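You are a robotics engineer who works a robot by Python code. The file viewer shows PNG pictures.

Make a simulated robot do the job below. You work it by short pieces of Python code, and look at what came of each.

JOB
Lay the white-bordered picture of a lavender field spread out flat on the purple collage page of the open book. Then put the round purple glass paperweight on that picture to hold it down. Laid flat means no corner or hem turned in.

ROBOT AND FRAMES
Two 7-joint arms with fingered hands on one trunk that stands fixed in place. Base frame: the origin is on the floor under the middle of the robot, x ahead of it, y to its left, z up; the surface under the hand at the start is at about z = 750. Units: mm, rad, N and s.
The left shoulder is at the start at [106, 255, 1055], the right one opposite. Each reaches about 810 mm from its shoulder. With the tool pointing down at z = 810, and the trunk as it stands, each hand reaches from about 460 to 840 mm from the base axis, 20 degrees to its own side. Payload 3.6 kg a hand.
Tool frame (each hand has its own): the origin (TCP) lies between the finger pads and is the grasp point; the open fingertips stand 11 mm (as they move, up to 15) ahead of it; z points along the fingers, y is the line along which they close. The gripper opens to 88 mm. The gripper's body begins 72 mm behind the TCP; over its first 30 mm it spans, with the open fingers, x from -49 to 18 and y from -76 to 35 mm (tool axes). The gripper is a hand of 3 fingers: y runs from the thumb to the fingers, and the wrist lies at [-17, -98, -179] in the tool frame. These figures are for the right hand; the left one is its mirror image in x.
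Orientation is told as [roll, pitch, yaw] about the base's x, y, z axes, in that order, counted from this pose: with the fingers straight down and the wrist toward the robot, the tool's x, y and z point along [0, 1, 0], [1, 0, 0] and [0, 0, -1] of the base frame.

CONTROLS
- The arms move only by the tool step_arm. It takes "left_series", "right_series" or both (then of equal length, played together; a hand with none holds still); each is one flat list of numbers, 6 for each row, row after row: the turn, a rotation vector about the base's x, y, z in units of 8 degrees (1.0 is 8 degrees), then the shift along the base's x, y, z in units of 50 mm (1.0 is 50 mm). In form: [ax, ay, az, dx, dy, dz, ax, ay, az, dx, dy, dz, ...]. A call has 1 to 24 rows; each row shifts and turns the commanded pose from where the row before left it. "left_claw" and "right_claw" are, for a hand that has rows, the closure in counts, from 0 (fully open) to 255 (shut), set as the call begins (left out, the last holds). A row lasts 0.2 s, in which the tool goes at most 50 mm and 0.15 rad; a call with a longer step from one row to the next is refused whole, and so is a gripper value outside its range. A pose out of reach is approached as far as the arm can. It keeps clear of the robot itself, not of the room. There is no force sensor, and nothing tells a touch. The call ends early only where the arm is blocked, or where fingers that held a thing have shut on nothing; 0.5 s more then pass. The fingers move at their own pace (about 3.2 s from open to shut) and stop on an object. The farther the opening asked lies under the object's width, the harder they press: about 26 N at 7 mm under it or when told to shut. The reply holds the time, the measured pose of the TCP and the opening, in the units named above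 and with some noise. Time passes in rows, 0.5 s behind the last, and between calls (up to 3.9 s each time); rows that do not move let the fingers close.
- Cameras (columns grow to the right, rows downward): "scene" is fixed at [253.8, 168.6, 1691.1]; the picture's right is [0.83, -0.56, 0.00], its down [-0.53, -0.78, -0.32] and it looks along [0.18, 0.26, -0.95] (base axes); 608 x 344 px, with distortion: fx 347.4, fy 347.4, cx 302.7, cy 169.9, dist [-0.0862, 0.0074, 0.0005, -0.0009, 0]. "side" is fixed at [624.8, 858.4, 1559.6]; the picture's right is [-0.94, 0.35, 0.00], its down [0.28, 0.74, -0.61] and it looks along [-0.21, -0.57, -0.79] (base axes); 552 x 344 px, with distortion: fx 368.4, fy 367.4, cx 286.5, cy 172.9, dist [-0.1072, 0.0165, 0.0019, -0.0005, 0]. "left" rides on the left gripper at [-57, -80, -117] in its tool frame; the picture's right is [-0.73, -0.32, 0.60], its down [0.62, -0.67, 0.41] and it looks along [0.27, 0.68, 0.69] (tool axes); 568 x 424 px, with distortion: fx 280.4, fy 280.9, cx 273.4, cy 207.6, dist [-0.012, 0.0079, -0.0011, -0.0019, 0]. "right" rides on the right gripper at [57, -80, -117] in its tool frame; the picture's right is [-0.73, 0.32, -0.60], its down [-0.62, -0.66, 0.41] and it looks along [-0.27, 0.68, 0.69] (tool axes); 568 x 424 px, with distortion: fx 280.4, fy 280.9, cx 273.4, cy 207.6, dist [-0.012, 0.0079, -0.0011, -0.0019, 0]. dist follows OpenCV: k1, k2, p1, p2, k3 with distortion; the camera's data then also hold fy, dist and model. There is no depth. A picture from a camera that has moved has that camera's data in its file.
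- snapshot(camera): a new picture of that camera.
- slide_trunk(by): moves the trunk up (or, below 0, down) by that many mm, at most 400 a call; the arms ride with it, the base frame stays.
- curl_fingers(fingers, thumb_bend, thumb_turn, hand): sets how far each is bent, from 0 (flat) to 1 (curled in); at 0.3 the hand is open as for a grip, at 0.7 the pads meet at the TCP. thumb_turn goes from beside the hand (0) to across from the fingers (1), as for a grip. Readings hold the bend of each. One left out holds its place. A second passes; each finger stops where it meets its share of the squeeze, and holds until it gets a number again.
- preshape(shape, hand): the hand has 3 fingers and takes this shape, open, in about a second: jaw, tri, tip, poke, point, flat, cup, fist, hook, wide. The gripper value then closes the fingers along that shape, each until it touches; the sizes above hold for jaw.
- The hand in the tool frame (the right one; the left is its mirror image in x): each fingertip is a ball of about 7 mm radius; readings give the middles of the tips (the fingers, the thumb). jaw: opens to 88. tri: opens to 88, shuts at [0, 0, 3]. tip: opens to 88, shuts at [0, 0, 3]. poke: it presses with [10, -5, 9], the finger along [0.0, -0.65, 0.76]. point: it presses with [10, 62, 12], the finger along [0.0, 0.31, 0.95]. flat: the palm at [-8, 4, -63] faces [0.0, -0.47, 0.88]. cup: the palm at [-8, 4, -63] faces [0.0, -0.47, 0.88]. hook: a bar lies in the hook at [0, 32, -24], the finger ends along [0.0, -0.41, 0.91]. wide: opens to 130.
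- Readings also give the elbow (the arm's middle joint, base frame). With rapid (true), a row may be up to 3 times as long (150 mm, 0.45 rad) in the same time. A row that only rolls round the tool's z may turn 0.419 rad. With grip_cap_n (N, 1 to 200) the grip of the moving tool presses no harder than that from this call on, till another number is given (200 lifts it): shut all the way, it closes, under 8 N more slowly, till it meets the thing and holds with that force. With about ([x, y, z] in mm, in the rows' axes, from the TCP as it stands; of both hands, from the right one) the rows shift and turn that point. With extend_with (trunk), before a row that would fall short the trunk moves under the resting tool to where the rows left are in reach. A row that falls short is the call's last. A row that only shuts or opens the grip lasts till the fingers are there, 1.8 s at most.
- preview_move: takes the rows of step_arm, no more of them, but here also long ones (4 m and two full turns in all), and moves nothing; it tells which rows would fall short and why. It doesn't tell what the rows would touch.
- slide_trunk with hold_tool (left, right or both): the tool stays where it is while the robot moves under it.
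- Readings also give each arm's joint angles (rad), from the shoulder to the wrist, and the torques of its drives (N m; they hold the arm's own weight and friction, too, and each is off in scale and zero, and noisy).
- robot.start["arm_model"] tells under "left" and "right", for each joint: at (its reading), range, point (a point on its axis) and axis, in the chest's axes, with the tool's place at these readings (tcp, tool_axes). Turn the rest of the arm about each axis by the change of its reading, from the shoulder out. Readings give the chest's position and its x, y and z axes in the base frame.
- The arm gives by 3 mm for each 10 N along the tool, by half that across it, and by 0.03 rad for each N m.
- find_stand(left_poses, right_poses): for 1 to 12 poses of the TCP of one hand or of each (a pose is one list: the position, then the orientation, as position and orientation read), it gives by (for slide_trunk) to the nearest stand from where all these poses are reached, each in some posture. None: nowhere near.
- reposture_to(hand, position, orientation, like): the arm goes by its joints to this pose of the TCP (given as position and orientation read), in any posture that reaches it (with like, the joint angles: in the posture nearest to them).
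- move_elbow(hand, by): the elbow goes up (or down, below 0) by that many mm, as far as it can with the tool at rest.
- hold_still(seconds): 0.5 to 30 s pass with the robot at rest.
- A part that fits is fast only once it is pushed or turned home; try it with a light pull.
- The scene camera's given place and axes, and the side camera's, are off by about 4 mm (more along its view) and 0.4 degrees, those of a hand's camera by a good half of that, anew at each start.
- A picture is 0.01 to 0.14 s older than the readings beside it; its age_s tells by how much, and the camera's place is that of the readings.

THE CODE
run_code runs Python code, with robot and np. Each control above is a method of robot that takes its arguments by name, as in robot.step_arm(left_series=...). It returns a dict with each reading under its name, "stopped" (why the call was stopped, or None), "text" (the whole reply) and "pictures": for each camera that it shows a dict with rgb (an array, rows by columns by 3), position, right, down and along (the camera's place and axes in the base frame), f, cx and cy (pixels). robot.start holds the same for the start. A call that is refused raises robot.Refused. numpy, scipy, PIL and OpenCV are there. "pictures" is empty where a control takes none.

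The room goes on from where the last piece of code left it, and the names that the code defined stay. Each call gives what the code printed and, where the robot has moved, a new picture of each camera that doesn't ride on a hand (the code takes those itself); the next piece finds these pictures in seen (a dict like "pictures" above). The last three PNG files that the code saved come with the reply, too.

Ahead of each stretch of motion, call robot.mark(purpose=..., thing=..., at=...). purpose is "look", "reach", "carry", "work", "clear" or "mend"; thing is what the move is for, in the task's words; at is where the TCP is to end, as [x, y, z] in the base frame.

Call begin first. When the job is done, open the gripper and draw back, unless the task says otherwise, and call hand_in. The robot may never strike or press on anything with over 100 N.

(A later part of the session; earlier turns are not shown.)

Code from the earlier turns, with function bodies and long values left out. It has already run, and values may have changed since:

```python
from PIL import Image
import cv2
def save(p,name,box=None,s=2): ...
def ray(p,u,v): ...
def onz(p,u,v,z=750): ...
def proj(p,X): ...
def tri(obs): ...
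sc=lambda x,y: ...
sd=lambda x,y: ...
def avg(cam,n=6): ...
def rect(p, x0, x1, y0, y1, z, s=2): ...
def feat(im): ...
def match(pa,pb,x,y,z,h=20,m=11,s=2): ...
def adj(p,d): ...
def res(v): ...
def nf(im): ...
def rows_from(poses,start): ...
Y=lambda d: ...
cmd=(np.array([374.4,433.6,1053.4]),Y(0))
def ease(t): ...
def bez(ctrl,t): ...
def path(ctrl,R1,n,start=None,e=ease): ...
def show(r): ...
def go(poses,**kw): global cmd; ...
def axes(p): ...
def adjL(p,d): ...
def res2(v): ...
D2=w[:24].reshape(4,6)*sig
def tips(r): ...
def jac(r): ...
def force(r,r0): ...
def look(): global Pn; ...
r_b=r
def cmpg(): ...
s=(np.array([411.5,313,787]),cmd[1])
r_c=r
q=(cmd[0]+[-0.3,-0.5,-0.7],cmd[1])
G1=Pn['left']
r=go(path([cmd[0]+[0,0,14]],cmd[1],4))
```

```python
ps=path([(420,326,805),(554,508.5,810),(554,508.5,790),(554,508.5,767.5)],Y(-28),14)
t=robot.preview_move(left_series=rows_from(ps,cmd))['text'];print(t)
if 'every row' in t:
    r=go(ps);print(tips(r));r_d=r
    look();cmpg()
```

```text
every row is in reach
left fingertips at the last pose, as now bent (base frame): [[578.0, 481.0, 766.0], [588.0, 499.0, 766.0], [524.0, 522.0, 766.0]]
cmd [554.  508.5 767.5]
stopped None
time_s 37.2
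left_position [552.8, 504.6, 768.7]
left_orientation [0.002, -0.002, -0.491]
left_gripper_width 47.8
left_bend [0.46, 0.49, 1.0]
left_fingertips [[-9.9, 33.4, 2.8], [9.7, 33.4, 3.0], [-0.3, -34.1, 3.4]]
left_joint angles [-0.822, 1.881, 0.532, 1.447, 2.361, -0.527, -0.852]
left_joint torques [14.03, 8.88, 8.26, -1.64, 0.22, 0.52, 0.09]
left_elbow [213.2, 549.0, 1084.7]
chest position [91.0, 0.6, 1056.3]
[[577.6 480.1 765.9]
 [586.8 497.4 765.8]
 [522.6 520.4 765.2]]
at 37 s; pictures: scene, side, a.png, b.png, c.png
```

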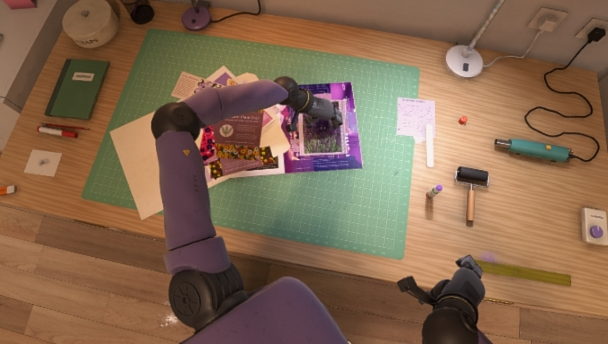

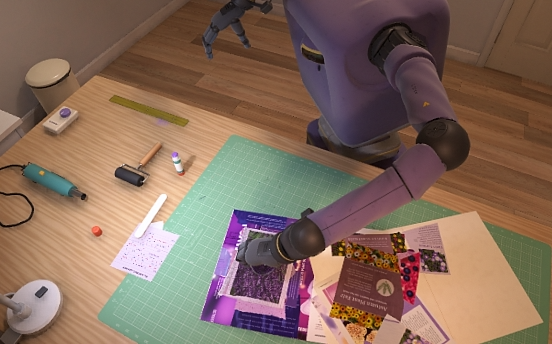

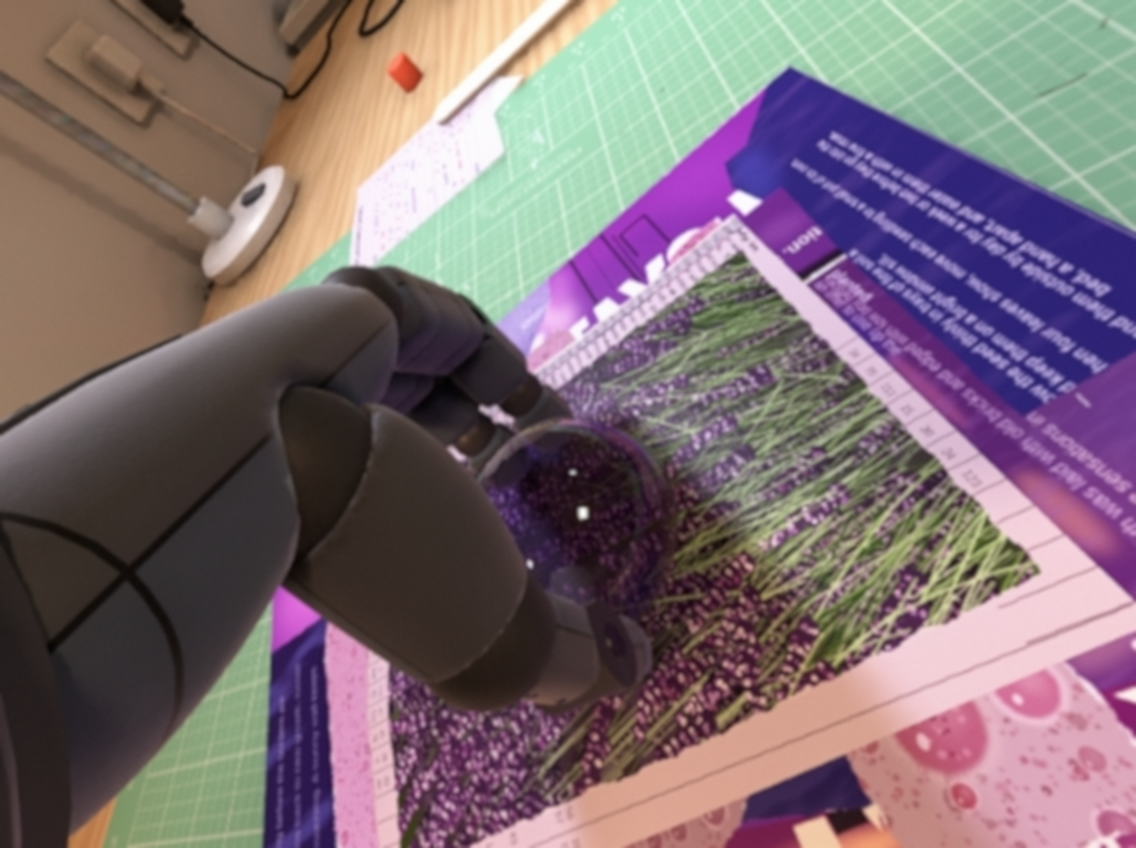

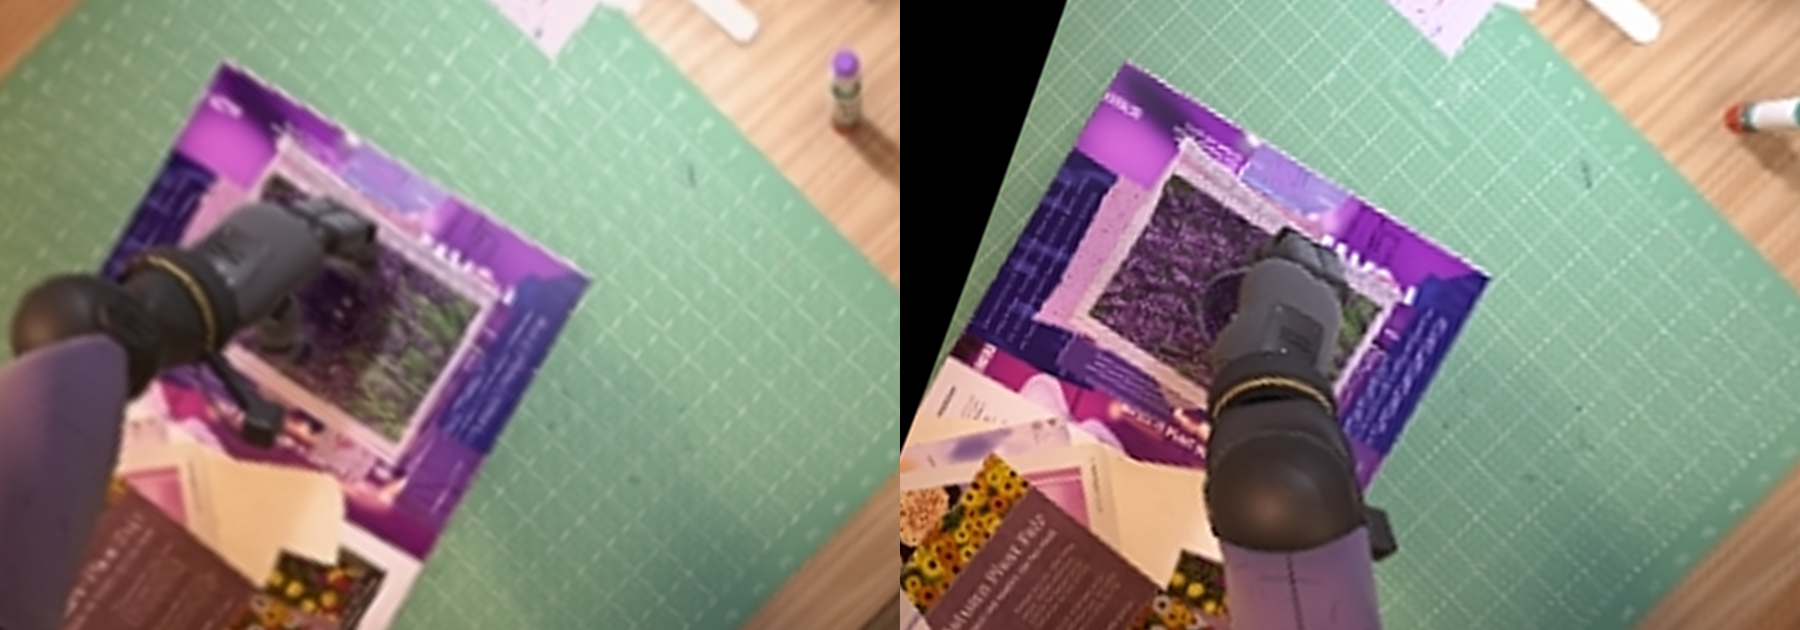

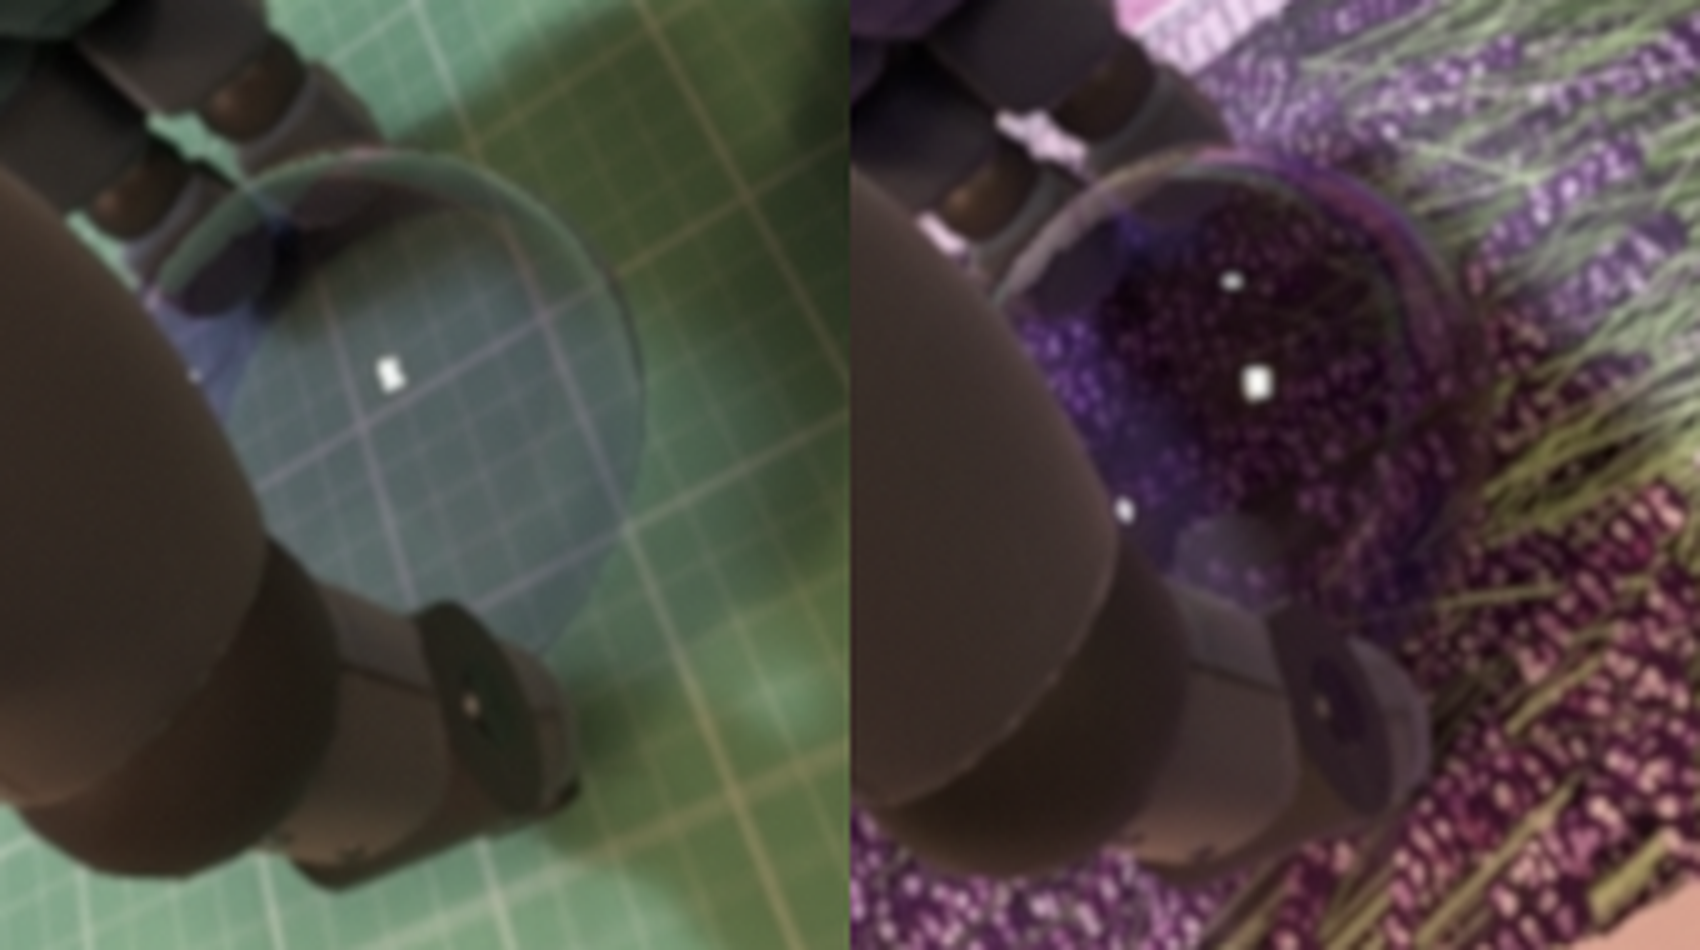

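```python
r=go([(cmd[0]+[0,0,-0.8],cmd[1])]);print(force(r,r_d))
robot.mark(purpose='clear',thing='round purple glass paperweight',at=[450,540,920])
c0=cmd[0].copy();s=(c0+[0,0,2],cmd[1])
ps=[(c0,cmd[1])]*4+[s]+path([(554,508.5,850),(540,512,890),(450,542,920)],cmd[1],10,start=s)
t=robot.preview_move(left_series=rows_from(ps,cmd))['text'];print(t)
if 'every row' in t:
    r=go(ps,left_claw=0)
    look()
    Image.fromarray(np.hstack([rect(Pn[c],420,700,370,650,757,2.2) for c in ['scene','side','left']])).save('c.png')
```

```text
cmd [554.  508.5 766.7]
stopped None
time_s 37.7
left_position [554.1, 506.6, 769.7]
left_orientation [0.0, -0.002, -0.491]
left_gripper_width 47.8
left_bend [0.46, 0.49, 0.99]
left_fingertips [[-9.9, 33.4, 2.8], [9.7, 33.4, 3.0], [-0.1, -35.2, 3.3]]
left_joint angles [-0.833, 1.883, 0.538, 1.44, 2.37, -0.527, -0.859]
left_joint torques [13.52, 9.98, 8.53, -1.8, 0.22, 0.55, 0.04]
left_elbow [212.9, 545.7, 1084.8]
chest position [91.1, 0.7, 1056.3]
[-0.8  0.2  0.6]
every row is in reach
left fingertips at the last pose, as now bent (base frame): [[474.0, 515.0, 918.0], [484.0, 533.0, 919.0], [419.0, 556.0, 919.0]]
cmd [450. 542. 920.]
stopped None
time_s 42.4
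left_position [449.6, 540.9, 920.9]
left_orientation [0.002, -0.002, -0.491]
left_gripper_width 81.5
left_bend [0.3, 0.36, 0.98]
left_fingertips [[-11.1, 50.9, 2.9], [10.1, 50.6, 2.8], [-0.5, -52.6, 1.0]]
left_joint angles [-0.068, 1.288, 0.735, 1.723, 1.655, -1.449, -0.482]
left_joint torques [6.73, 18.89, 7.68, 1.15, 0.18, 0.6, 0.04]
left_elbow [109.1, 558.7, 981.8]
chest position [90.1, 0.8, 1057.6]
at 45 s; pictures: scene, side, a.png, b.png, c.png
```

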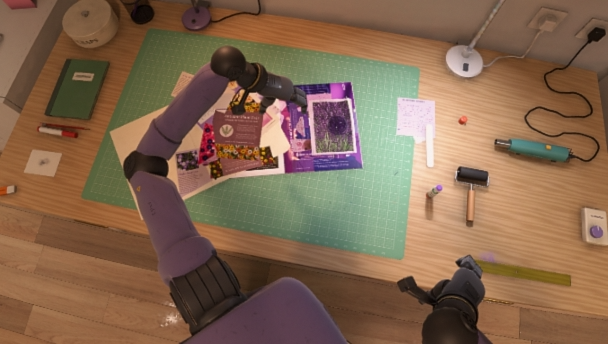

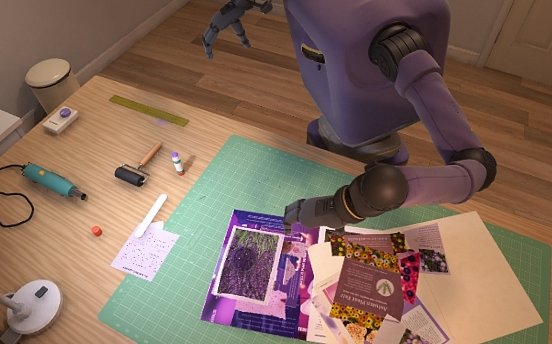

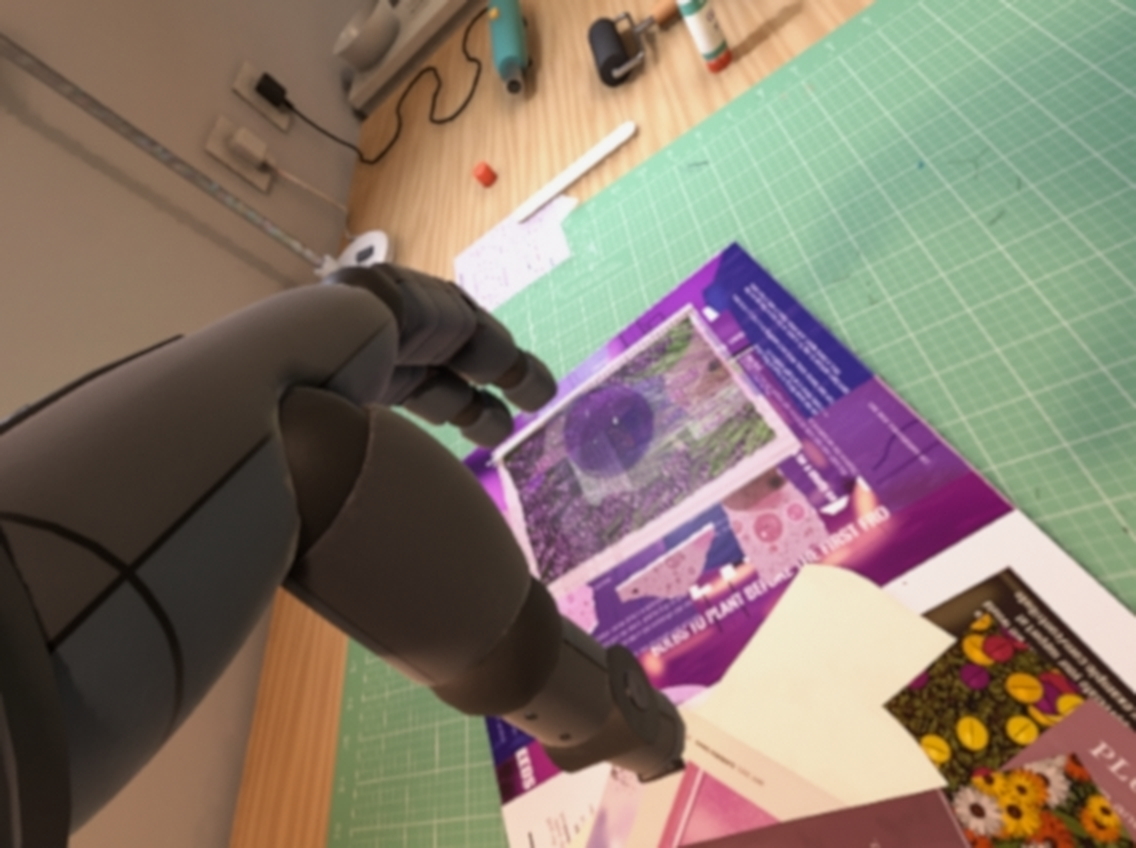

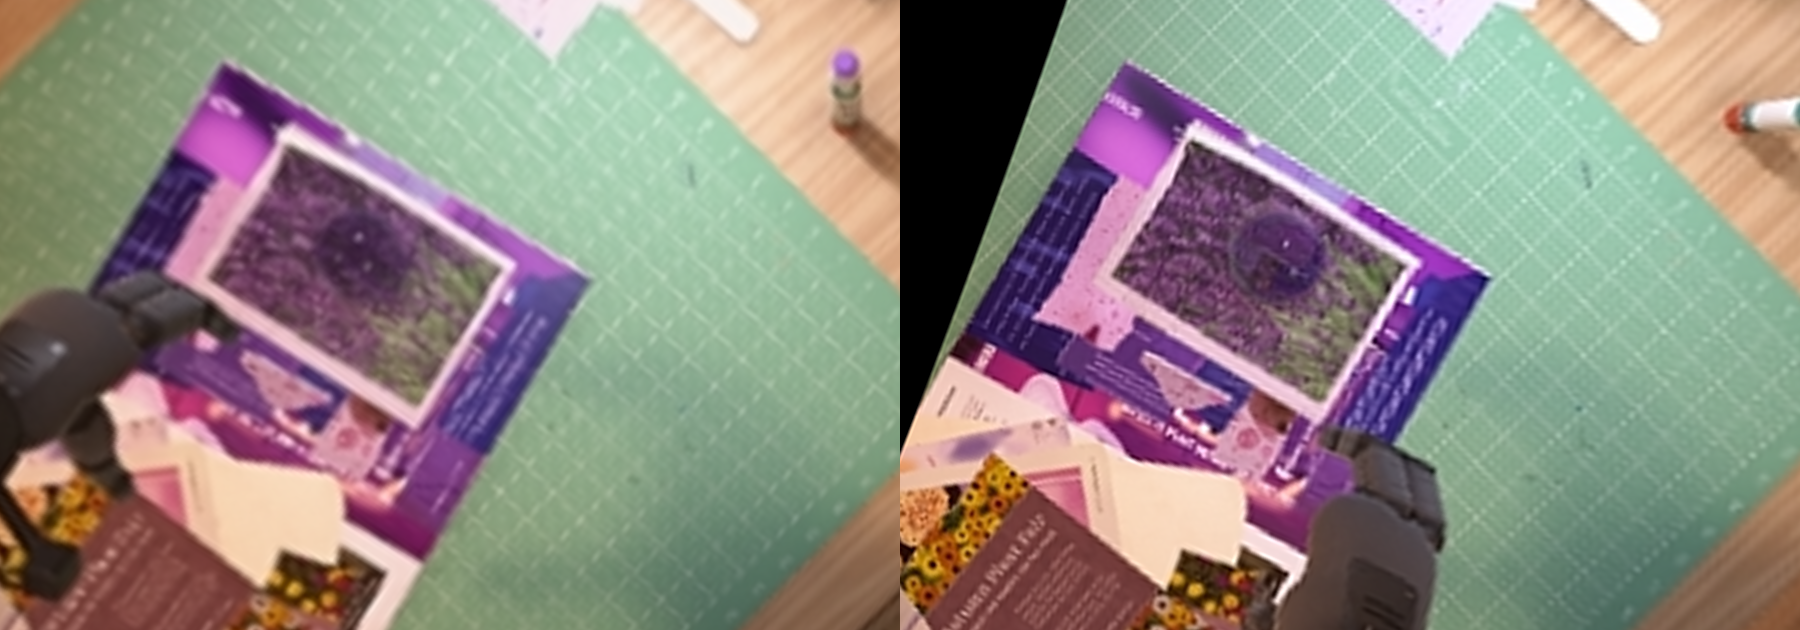

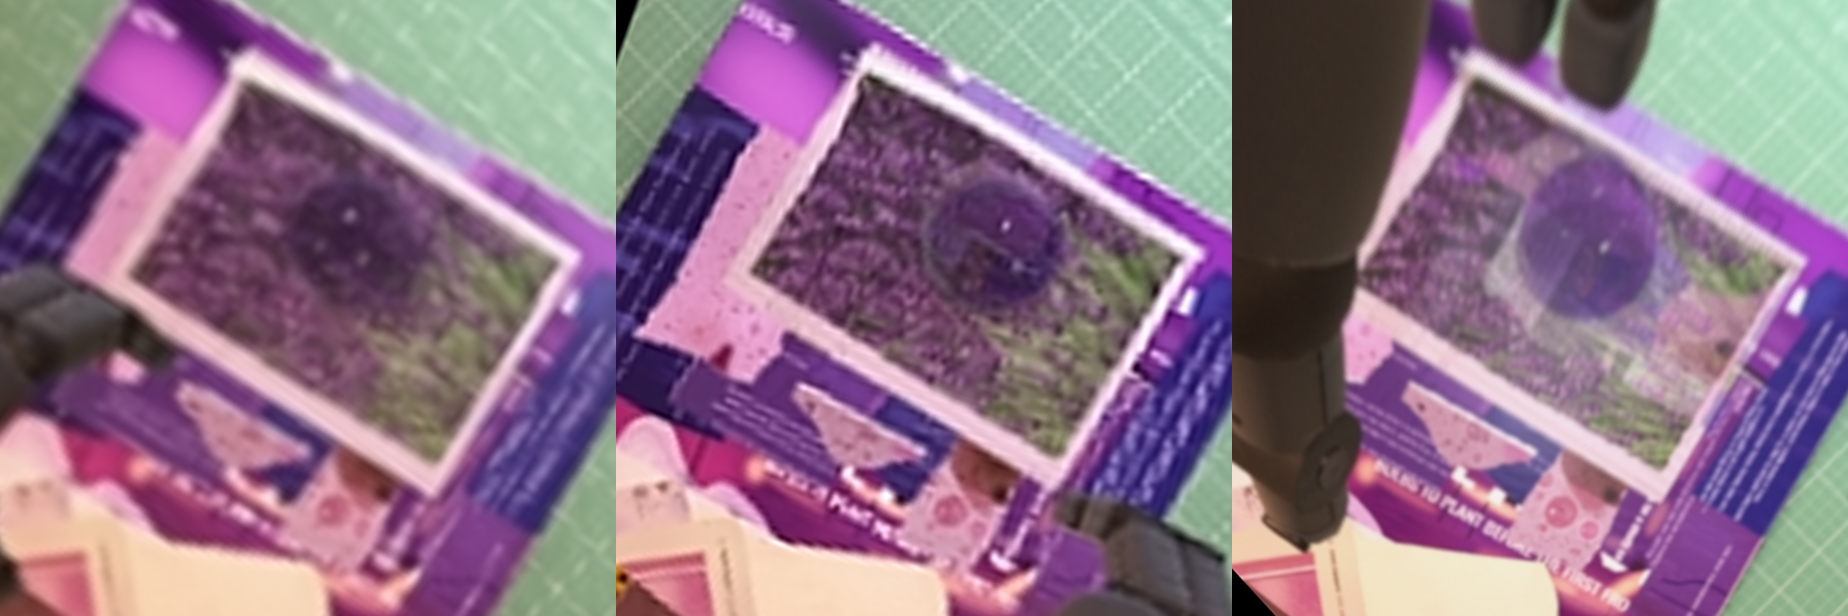

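```python
fr=[]
for i in range(3):
    a=adjL(robot.snapshot(camera='left')['pictures']['left'],D2[2]);b=adj(robot.snapshot(camera='side')['pictures']['side'],D2[1]);fr.append((a,b))
Image.fromarray(np.vstack([np.hstack([rect(f[k],440,720,350,630,757,2.2) for f in fr]) for k in (0,1)])).save('a.png')
save(fr[-1][0],'b.png',(230,130,420,310),6)
save(adj(avg('side',4),D2[1]),'c.png',(195,205,315,325),9)
```

```text
at 52 s; pictures: a.png, b.png, c.png
```

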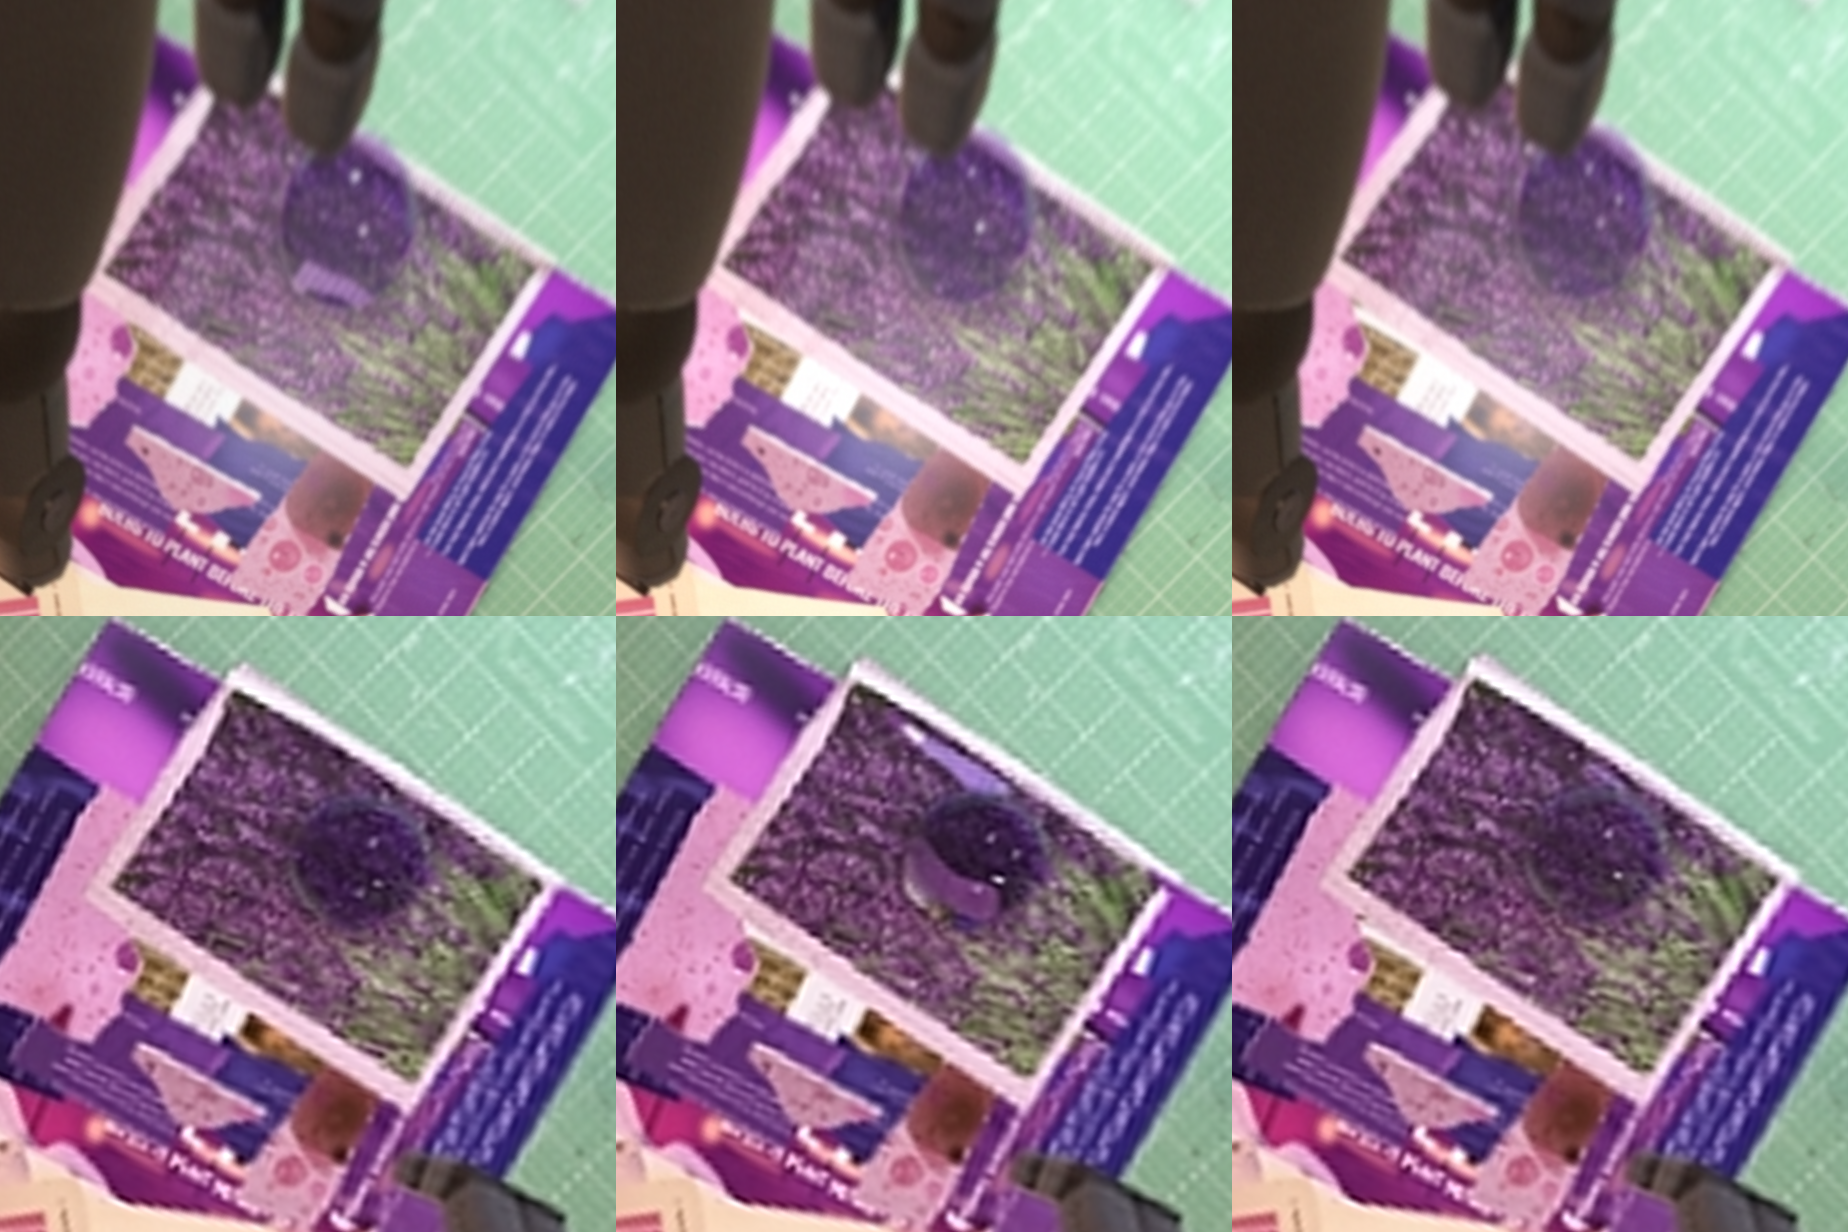

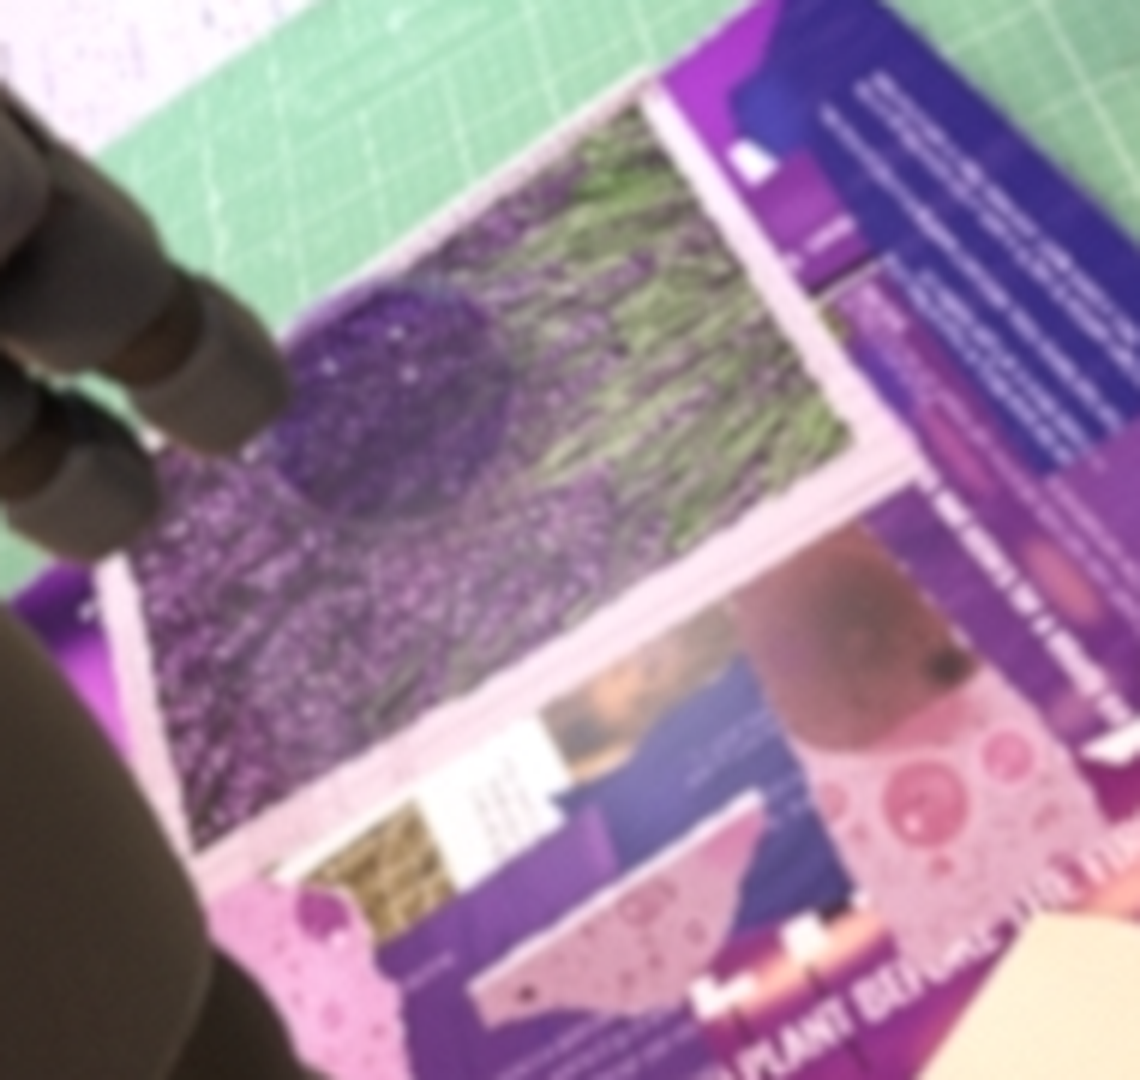

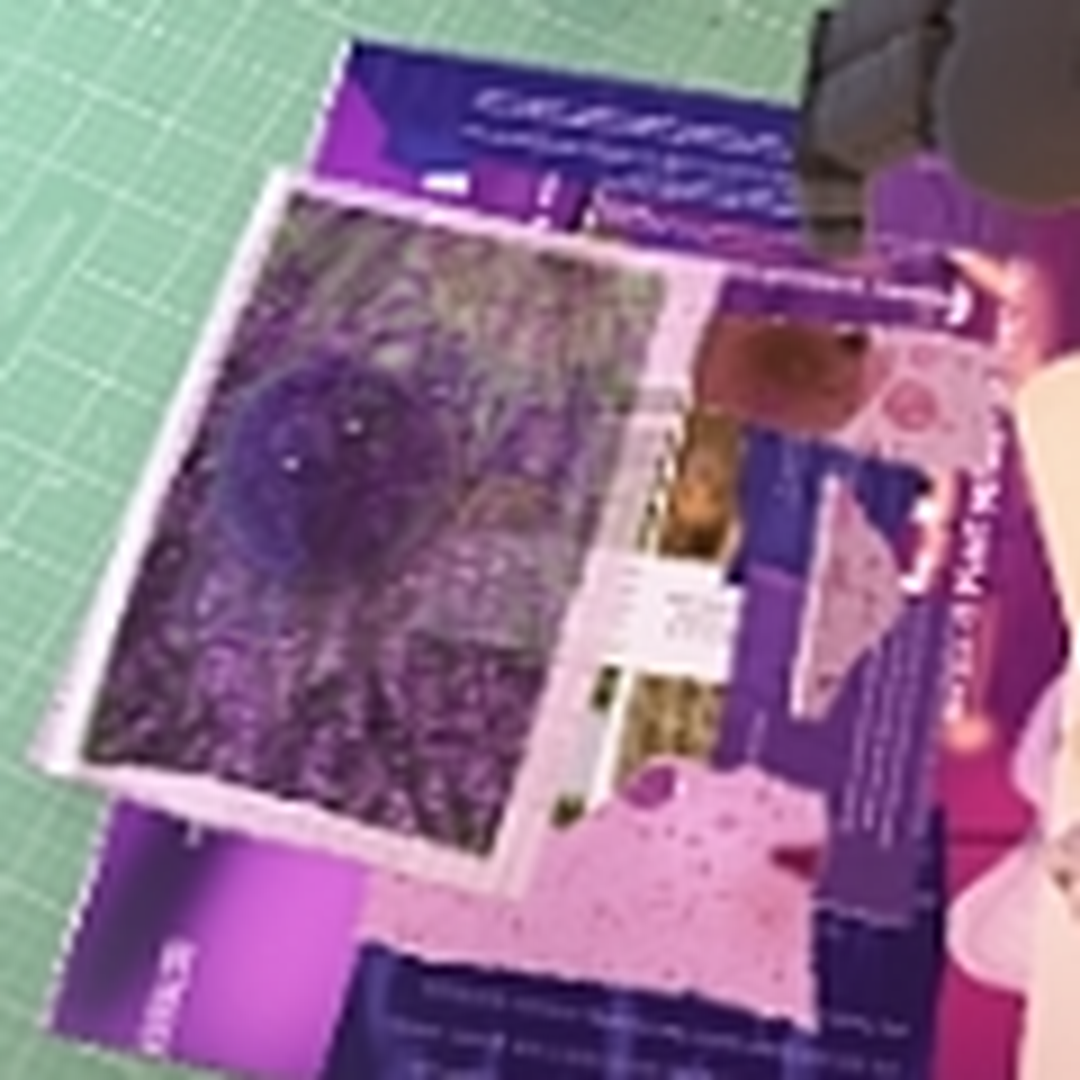

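```python
from scipy.ndimage import map_coordinates
prof=[(0,28.3),(2,30),(11,30)]+[(11+21*np.sin(a),30*np.cos(a)) for a in np.radians([10,20,30,40,55,70])]
an=np.linspace(0,2*np.pi,48,endpoint=False);NN=np.stack([np.cos(an),np.sin(an)],1)
def sil(p,c,z):
    cam=p['position'];Hh=cam[2]-z
    cs=np.array([cam[:2]+(c-cam[:2])*Hh/(Hh-h) for h,rr in prof]);rs=np.array([rr*Hh/(Hh-h) for h,rr in prof])
    k=np.argmax(NN@cs.T+rs,1);return cs[k]+NN*rs[k,None]
def findpw(p,c0,rad=30,z=757):
    c0=np.array(c0,float);W=rad+70;s=2
    x1,y1=round(c0[0])+W,round(c0[1])+W
    im=rect(p,x1-2*W,x1,y1-2*W,y1,z,s);g=cv2.GaussianBlur(im.astype(np.float32),(0,0),3)+5
    f=np.log(g[...,2])-0.5*np.log(g[...,0])-1.0*np.log(g[...,1])
    samp=lambda Q:map_coordinates(f,[(x1-Q[:,0])*s,(y1-Q[:,1])*s],order=1)
    best=(-9,None)
    for dx in np.arange(-rad,rad+.1,1):
        for dy in np.arange(-rad,rad+.1,1):
            c=c0+[dx,dy];B=sil(p,c,z)
            sc_=np.tanh((samp(B-3*NN)-samp(B+3*NN))/0.35).mean()
            if sc_>best[0]:best=(sc_,c)
    B=sil(p,best[1],z);im=im.copy()
    for b in B: cv2.circle(im,(int((y1-b[1])*s),int((x1-b[0])*s)),1,(255,255,0),-1)
    return best[1],best[0],cv2.resize(im,(600,600))
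robot.mark(purpose='mend',thing='round purple glass paperweight',at=[618,464,768])
r=go(path([(560,492,900),(618,466,860),(618,466,812)],cmd[1],9))
Lh=adjL(robot.snapshot(camera='left')['pictures']['left'],D2[2])
outs=[]
for p in [fr[0][0],fr[2][0],Lh]:
    c,s_,im=findpw(p,(618,464));print(c,s_);outs.append(im)
Image.fromarray(np.hstack(outs)).save('b.png');save(Lh,'a.png',None,2);cpw=c
```

```text
cmd [618. 466. 812.]
stopped None
time_s 54.9
left_position [618.2, 461.4, 812.7]
left_orientation [0.0, -0.002, -0.491]
left_gripper_width 81.5
left_bend [0.3, 0.36, 0.98]
left_fingertips [[-11.1, 50.9, 2.9], [10.1, 50.6, 2.8], [-0.5, -52.6, 1.0]]
left_joint angles [-0.894, 2.089, 0.644, 1.321, 2.4, -0.571, -0.724]
left_joint torques [15.5, 7.82, 7.61, -2.43, 0.15, 0.55, 0.03]
left_elbow [272.0, 518.0, 1107.0]
chest position [89.6, 1.3, 1058.8]
[605. 477.] 0.55439013
[611. 473.] 0.53753984
[619. 466.] 0.50897986
at 55 s; pictures: scene, side, b.png, a.png
```

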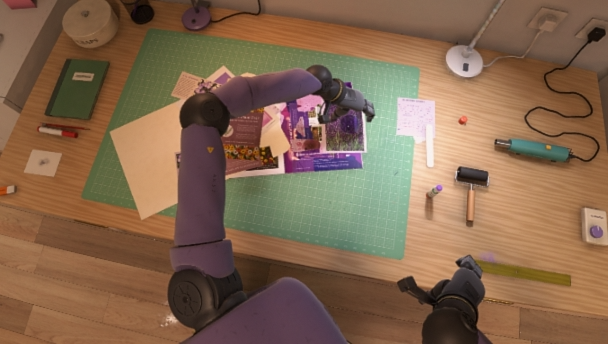

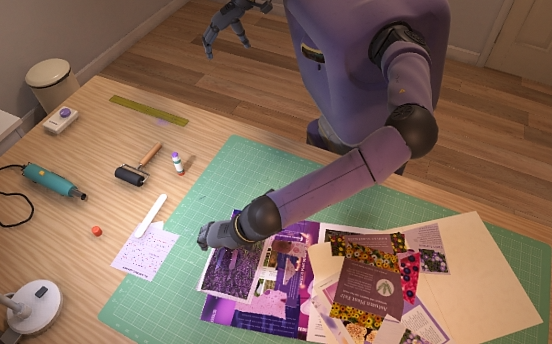

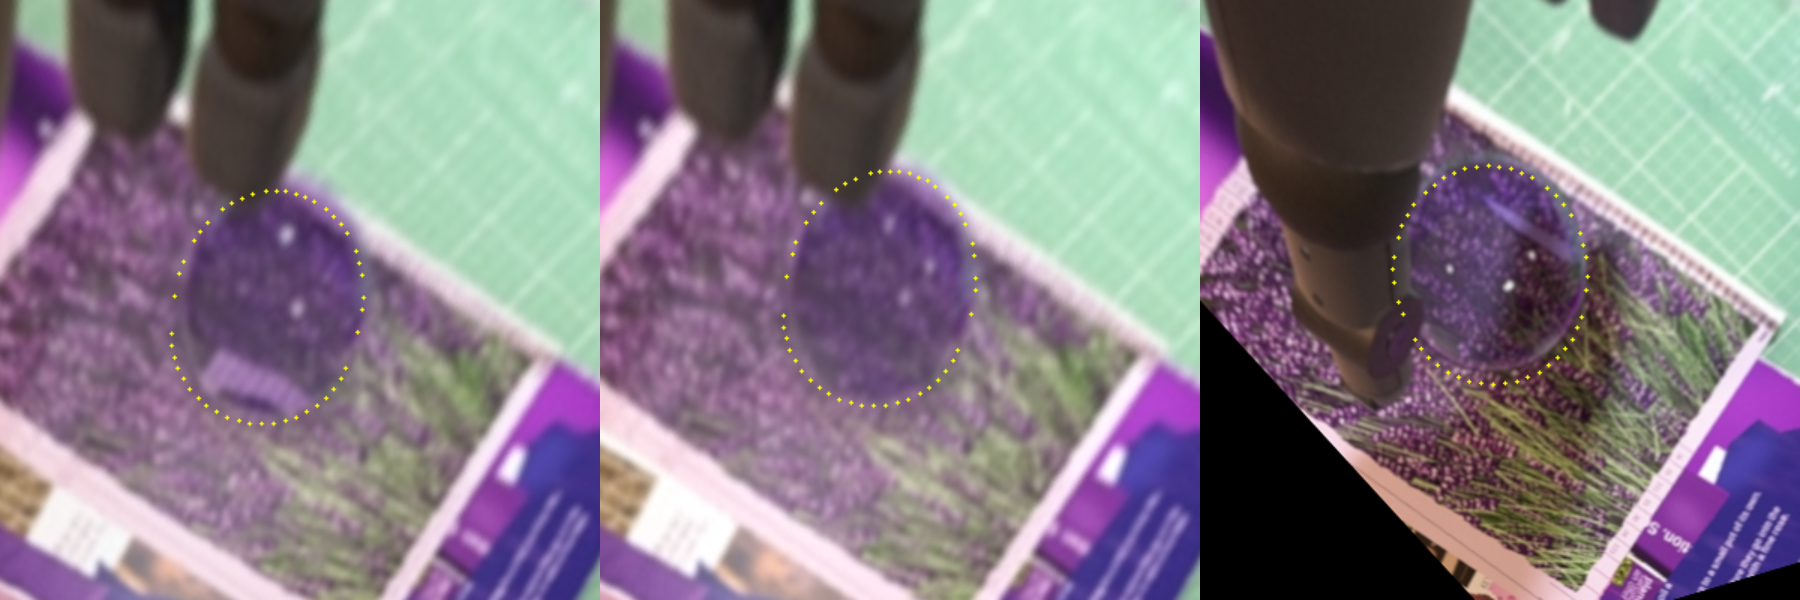

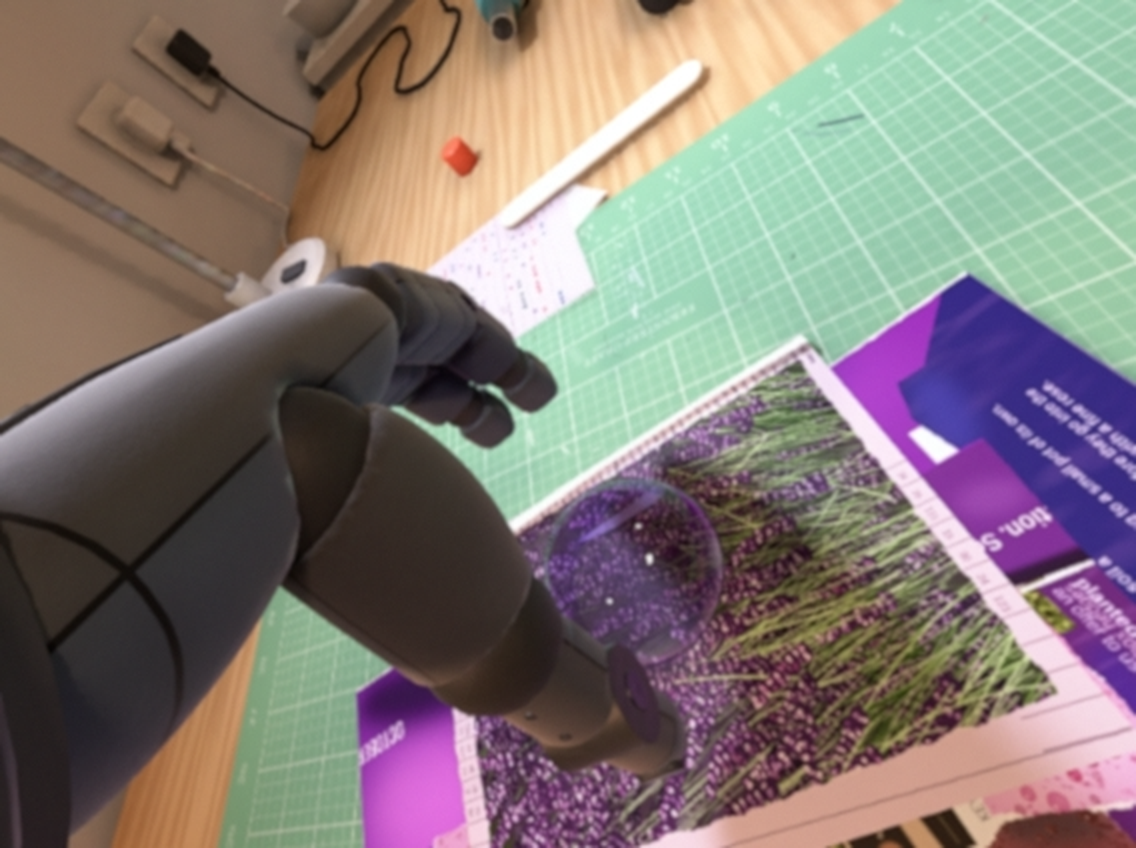

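```python
Lh=adjL(robot.snapshot(camera='left')['pictures']['left'],D2[2])
c,s_,im=findpw(Lh,(626,461),rad=24);print(c,s_);Image.fromarray(im).save('c.png')
if s_>0.33:
    g=c+[2,-2]+[3,-1.5]+[0.3,3.5]
    robot.mark(purpose='mend',thing='round purple glass paperweight',at=[float(g[0]),float(g[1]-3.5),768])
    r=go(path([(g[0],g[1],800),(g[0],g[1],766.8)],cmd[1],5));r_e=r
    r=go([cmd]*8,left_claw=255,grip_cap_n=26);print(force(r,r_e),tips(r))
    look()
```

```text
[627. 462.] 0.5635392
cmd [632.3 462.  766.8]
stopped None
time_s 61.6
left_position [631.3, 458.9, 768.7]
left_orientation [0.002, -0.002, -0.491]
left_gripper_width 81.5
left_bend [0.3, 0.36, 0.98]
left_fingertips [[-11.1, 50.9, 2.9], [10.1, 50.6, 2.8], [-0.5, -52.6, 1.0]]
left_joint angles [-1.096, 2.143, 0.75, 1.211, 2.48, -0.522, -0.824]
left_joint torques [17.27, 3.65, 6.83, -2.19, 0.1, 0.41, 0.07]
left_elbow [292.2, 505.1, 1082.5]
chest position [89.7, 1.3, 1058.8]
cmd [632.3 462.  766.8]
stopped None
time_s 65.1
left_position [632.2, 458.9, 768.7]
left_orientation [0.002, -0.002, -0.491]
left_gripper_width 48.2
left_bend [0.45, 0.5, 0.99]
left_fingertips [[-10.1, 35.6, 3.0], [9.8, 35.1, 3.6], [-0.8, -32.5, 2.8]]
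left_joint angles [-1.094, 2.142, 0.75, 1.213, 2.478, -0.524, -0.824]
left_joint torques [16.21, 3.78, 6.41, -2.16, 0.08, 0.33, 0.06]
left_elbow [291.2, 507.5, 1080.2]
chest position [89.7, 1.2, 1058.8]
[-0.2  0.1  1.7] [[658.8 433.2 765.8]
 [667.8 451.  765.2]
 [603.2 473.5 765.8]]
at 65 s; pictures: scene, side, c.png, a.png, b.png
```

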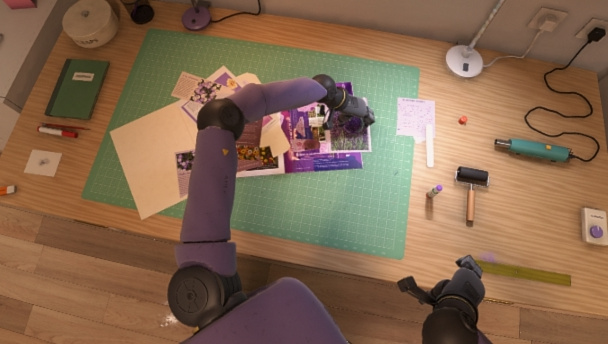

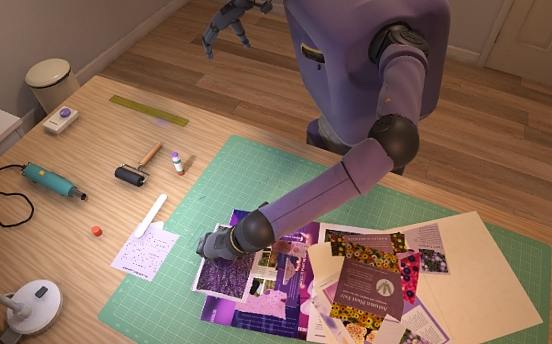

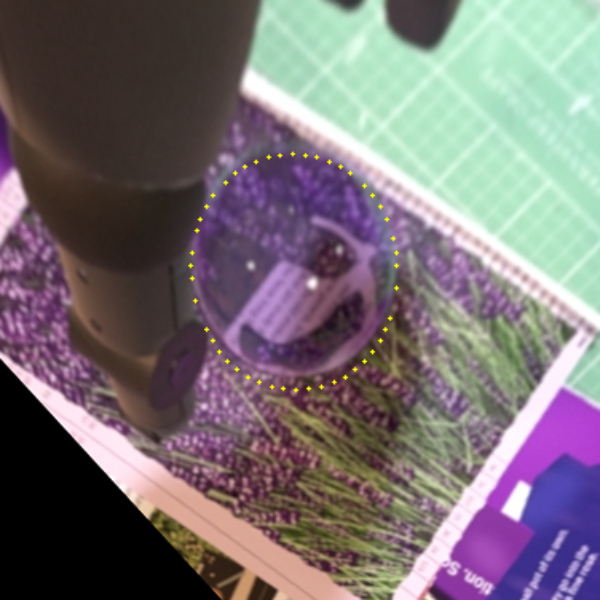

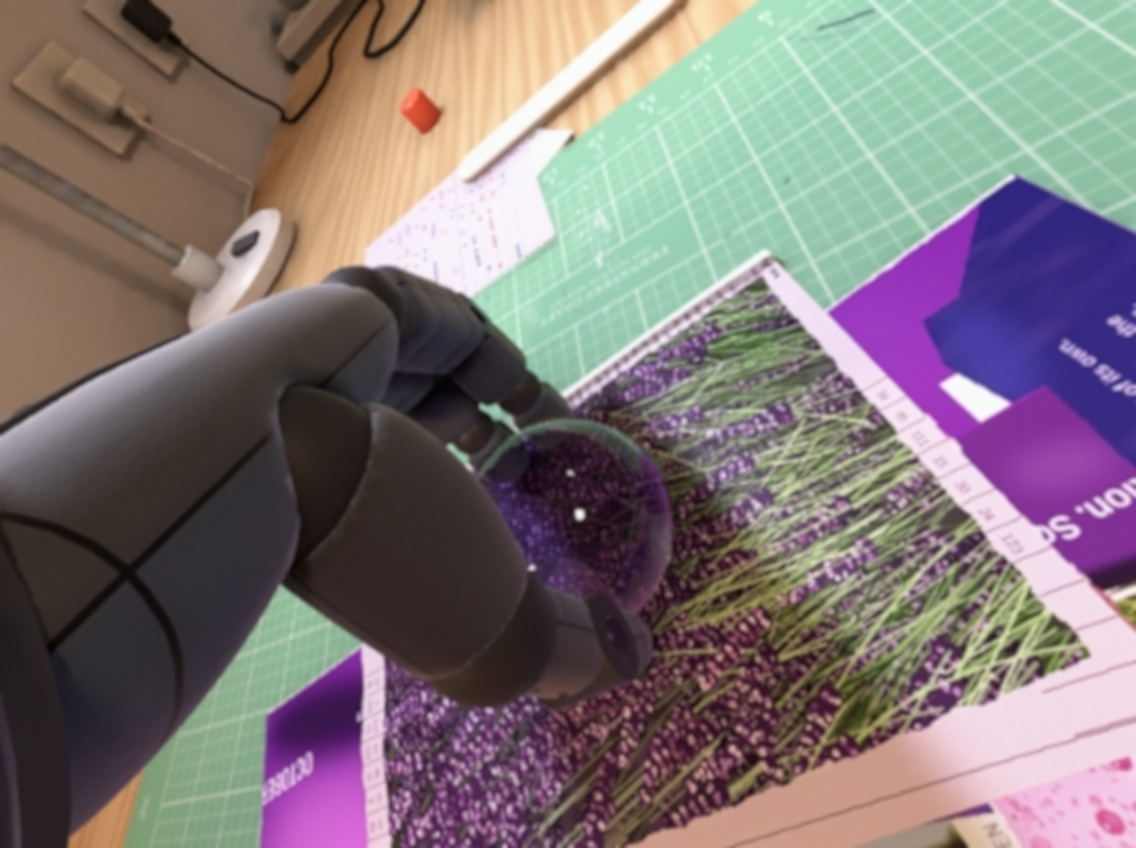

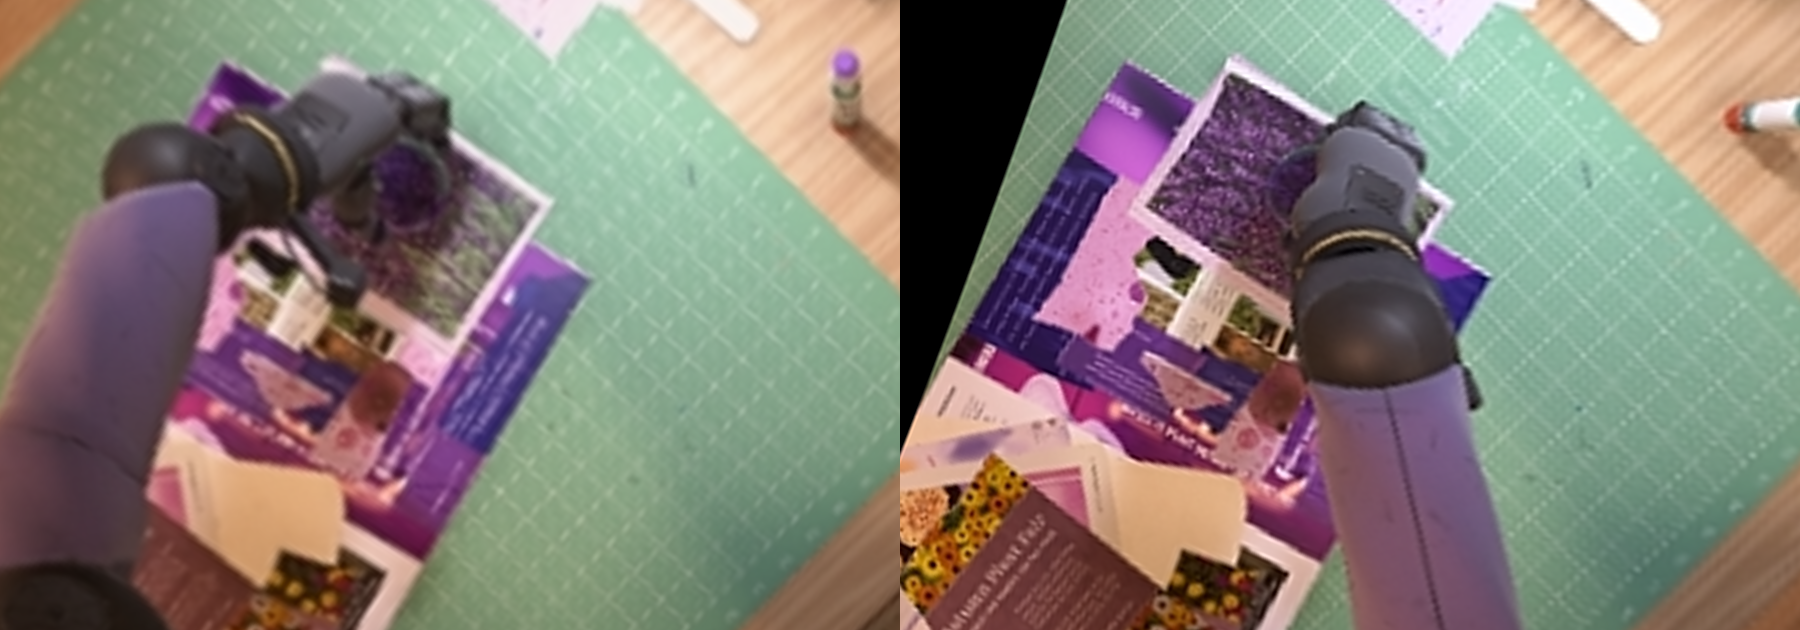

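```python
Lq=adjL(avg('left',8),D2[2]);Sq=adj(avg('side',8),D2[1]);Rq=avg('right',6);Cq=adj(avg('scene',6),D2[0])
save(Lq,'a.png',(275,115,405,215),11)
save(Sq,'b.png',(180,225,270,315),12)
Image.fromarray(np.hstack([rect(p,580,750,340,560,756,3.5) for p in [Sq,Cq]])).save('c.png')
```

```text
at 65 s; pictures: a.png, b.png, c.png
```

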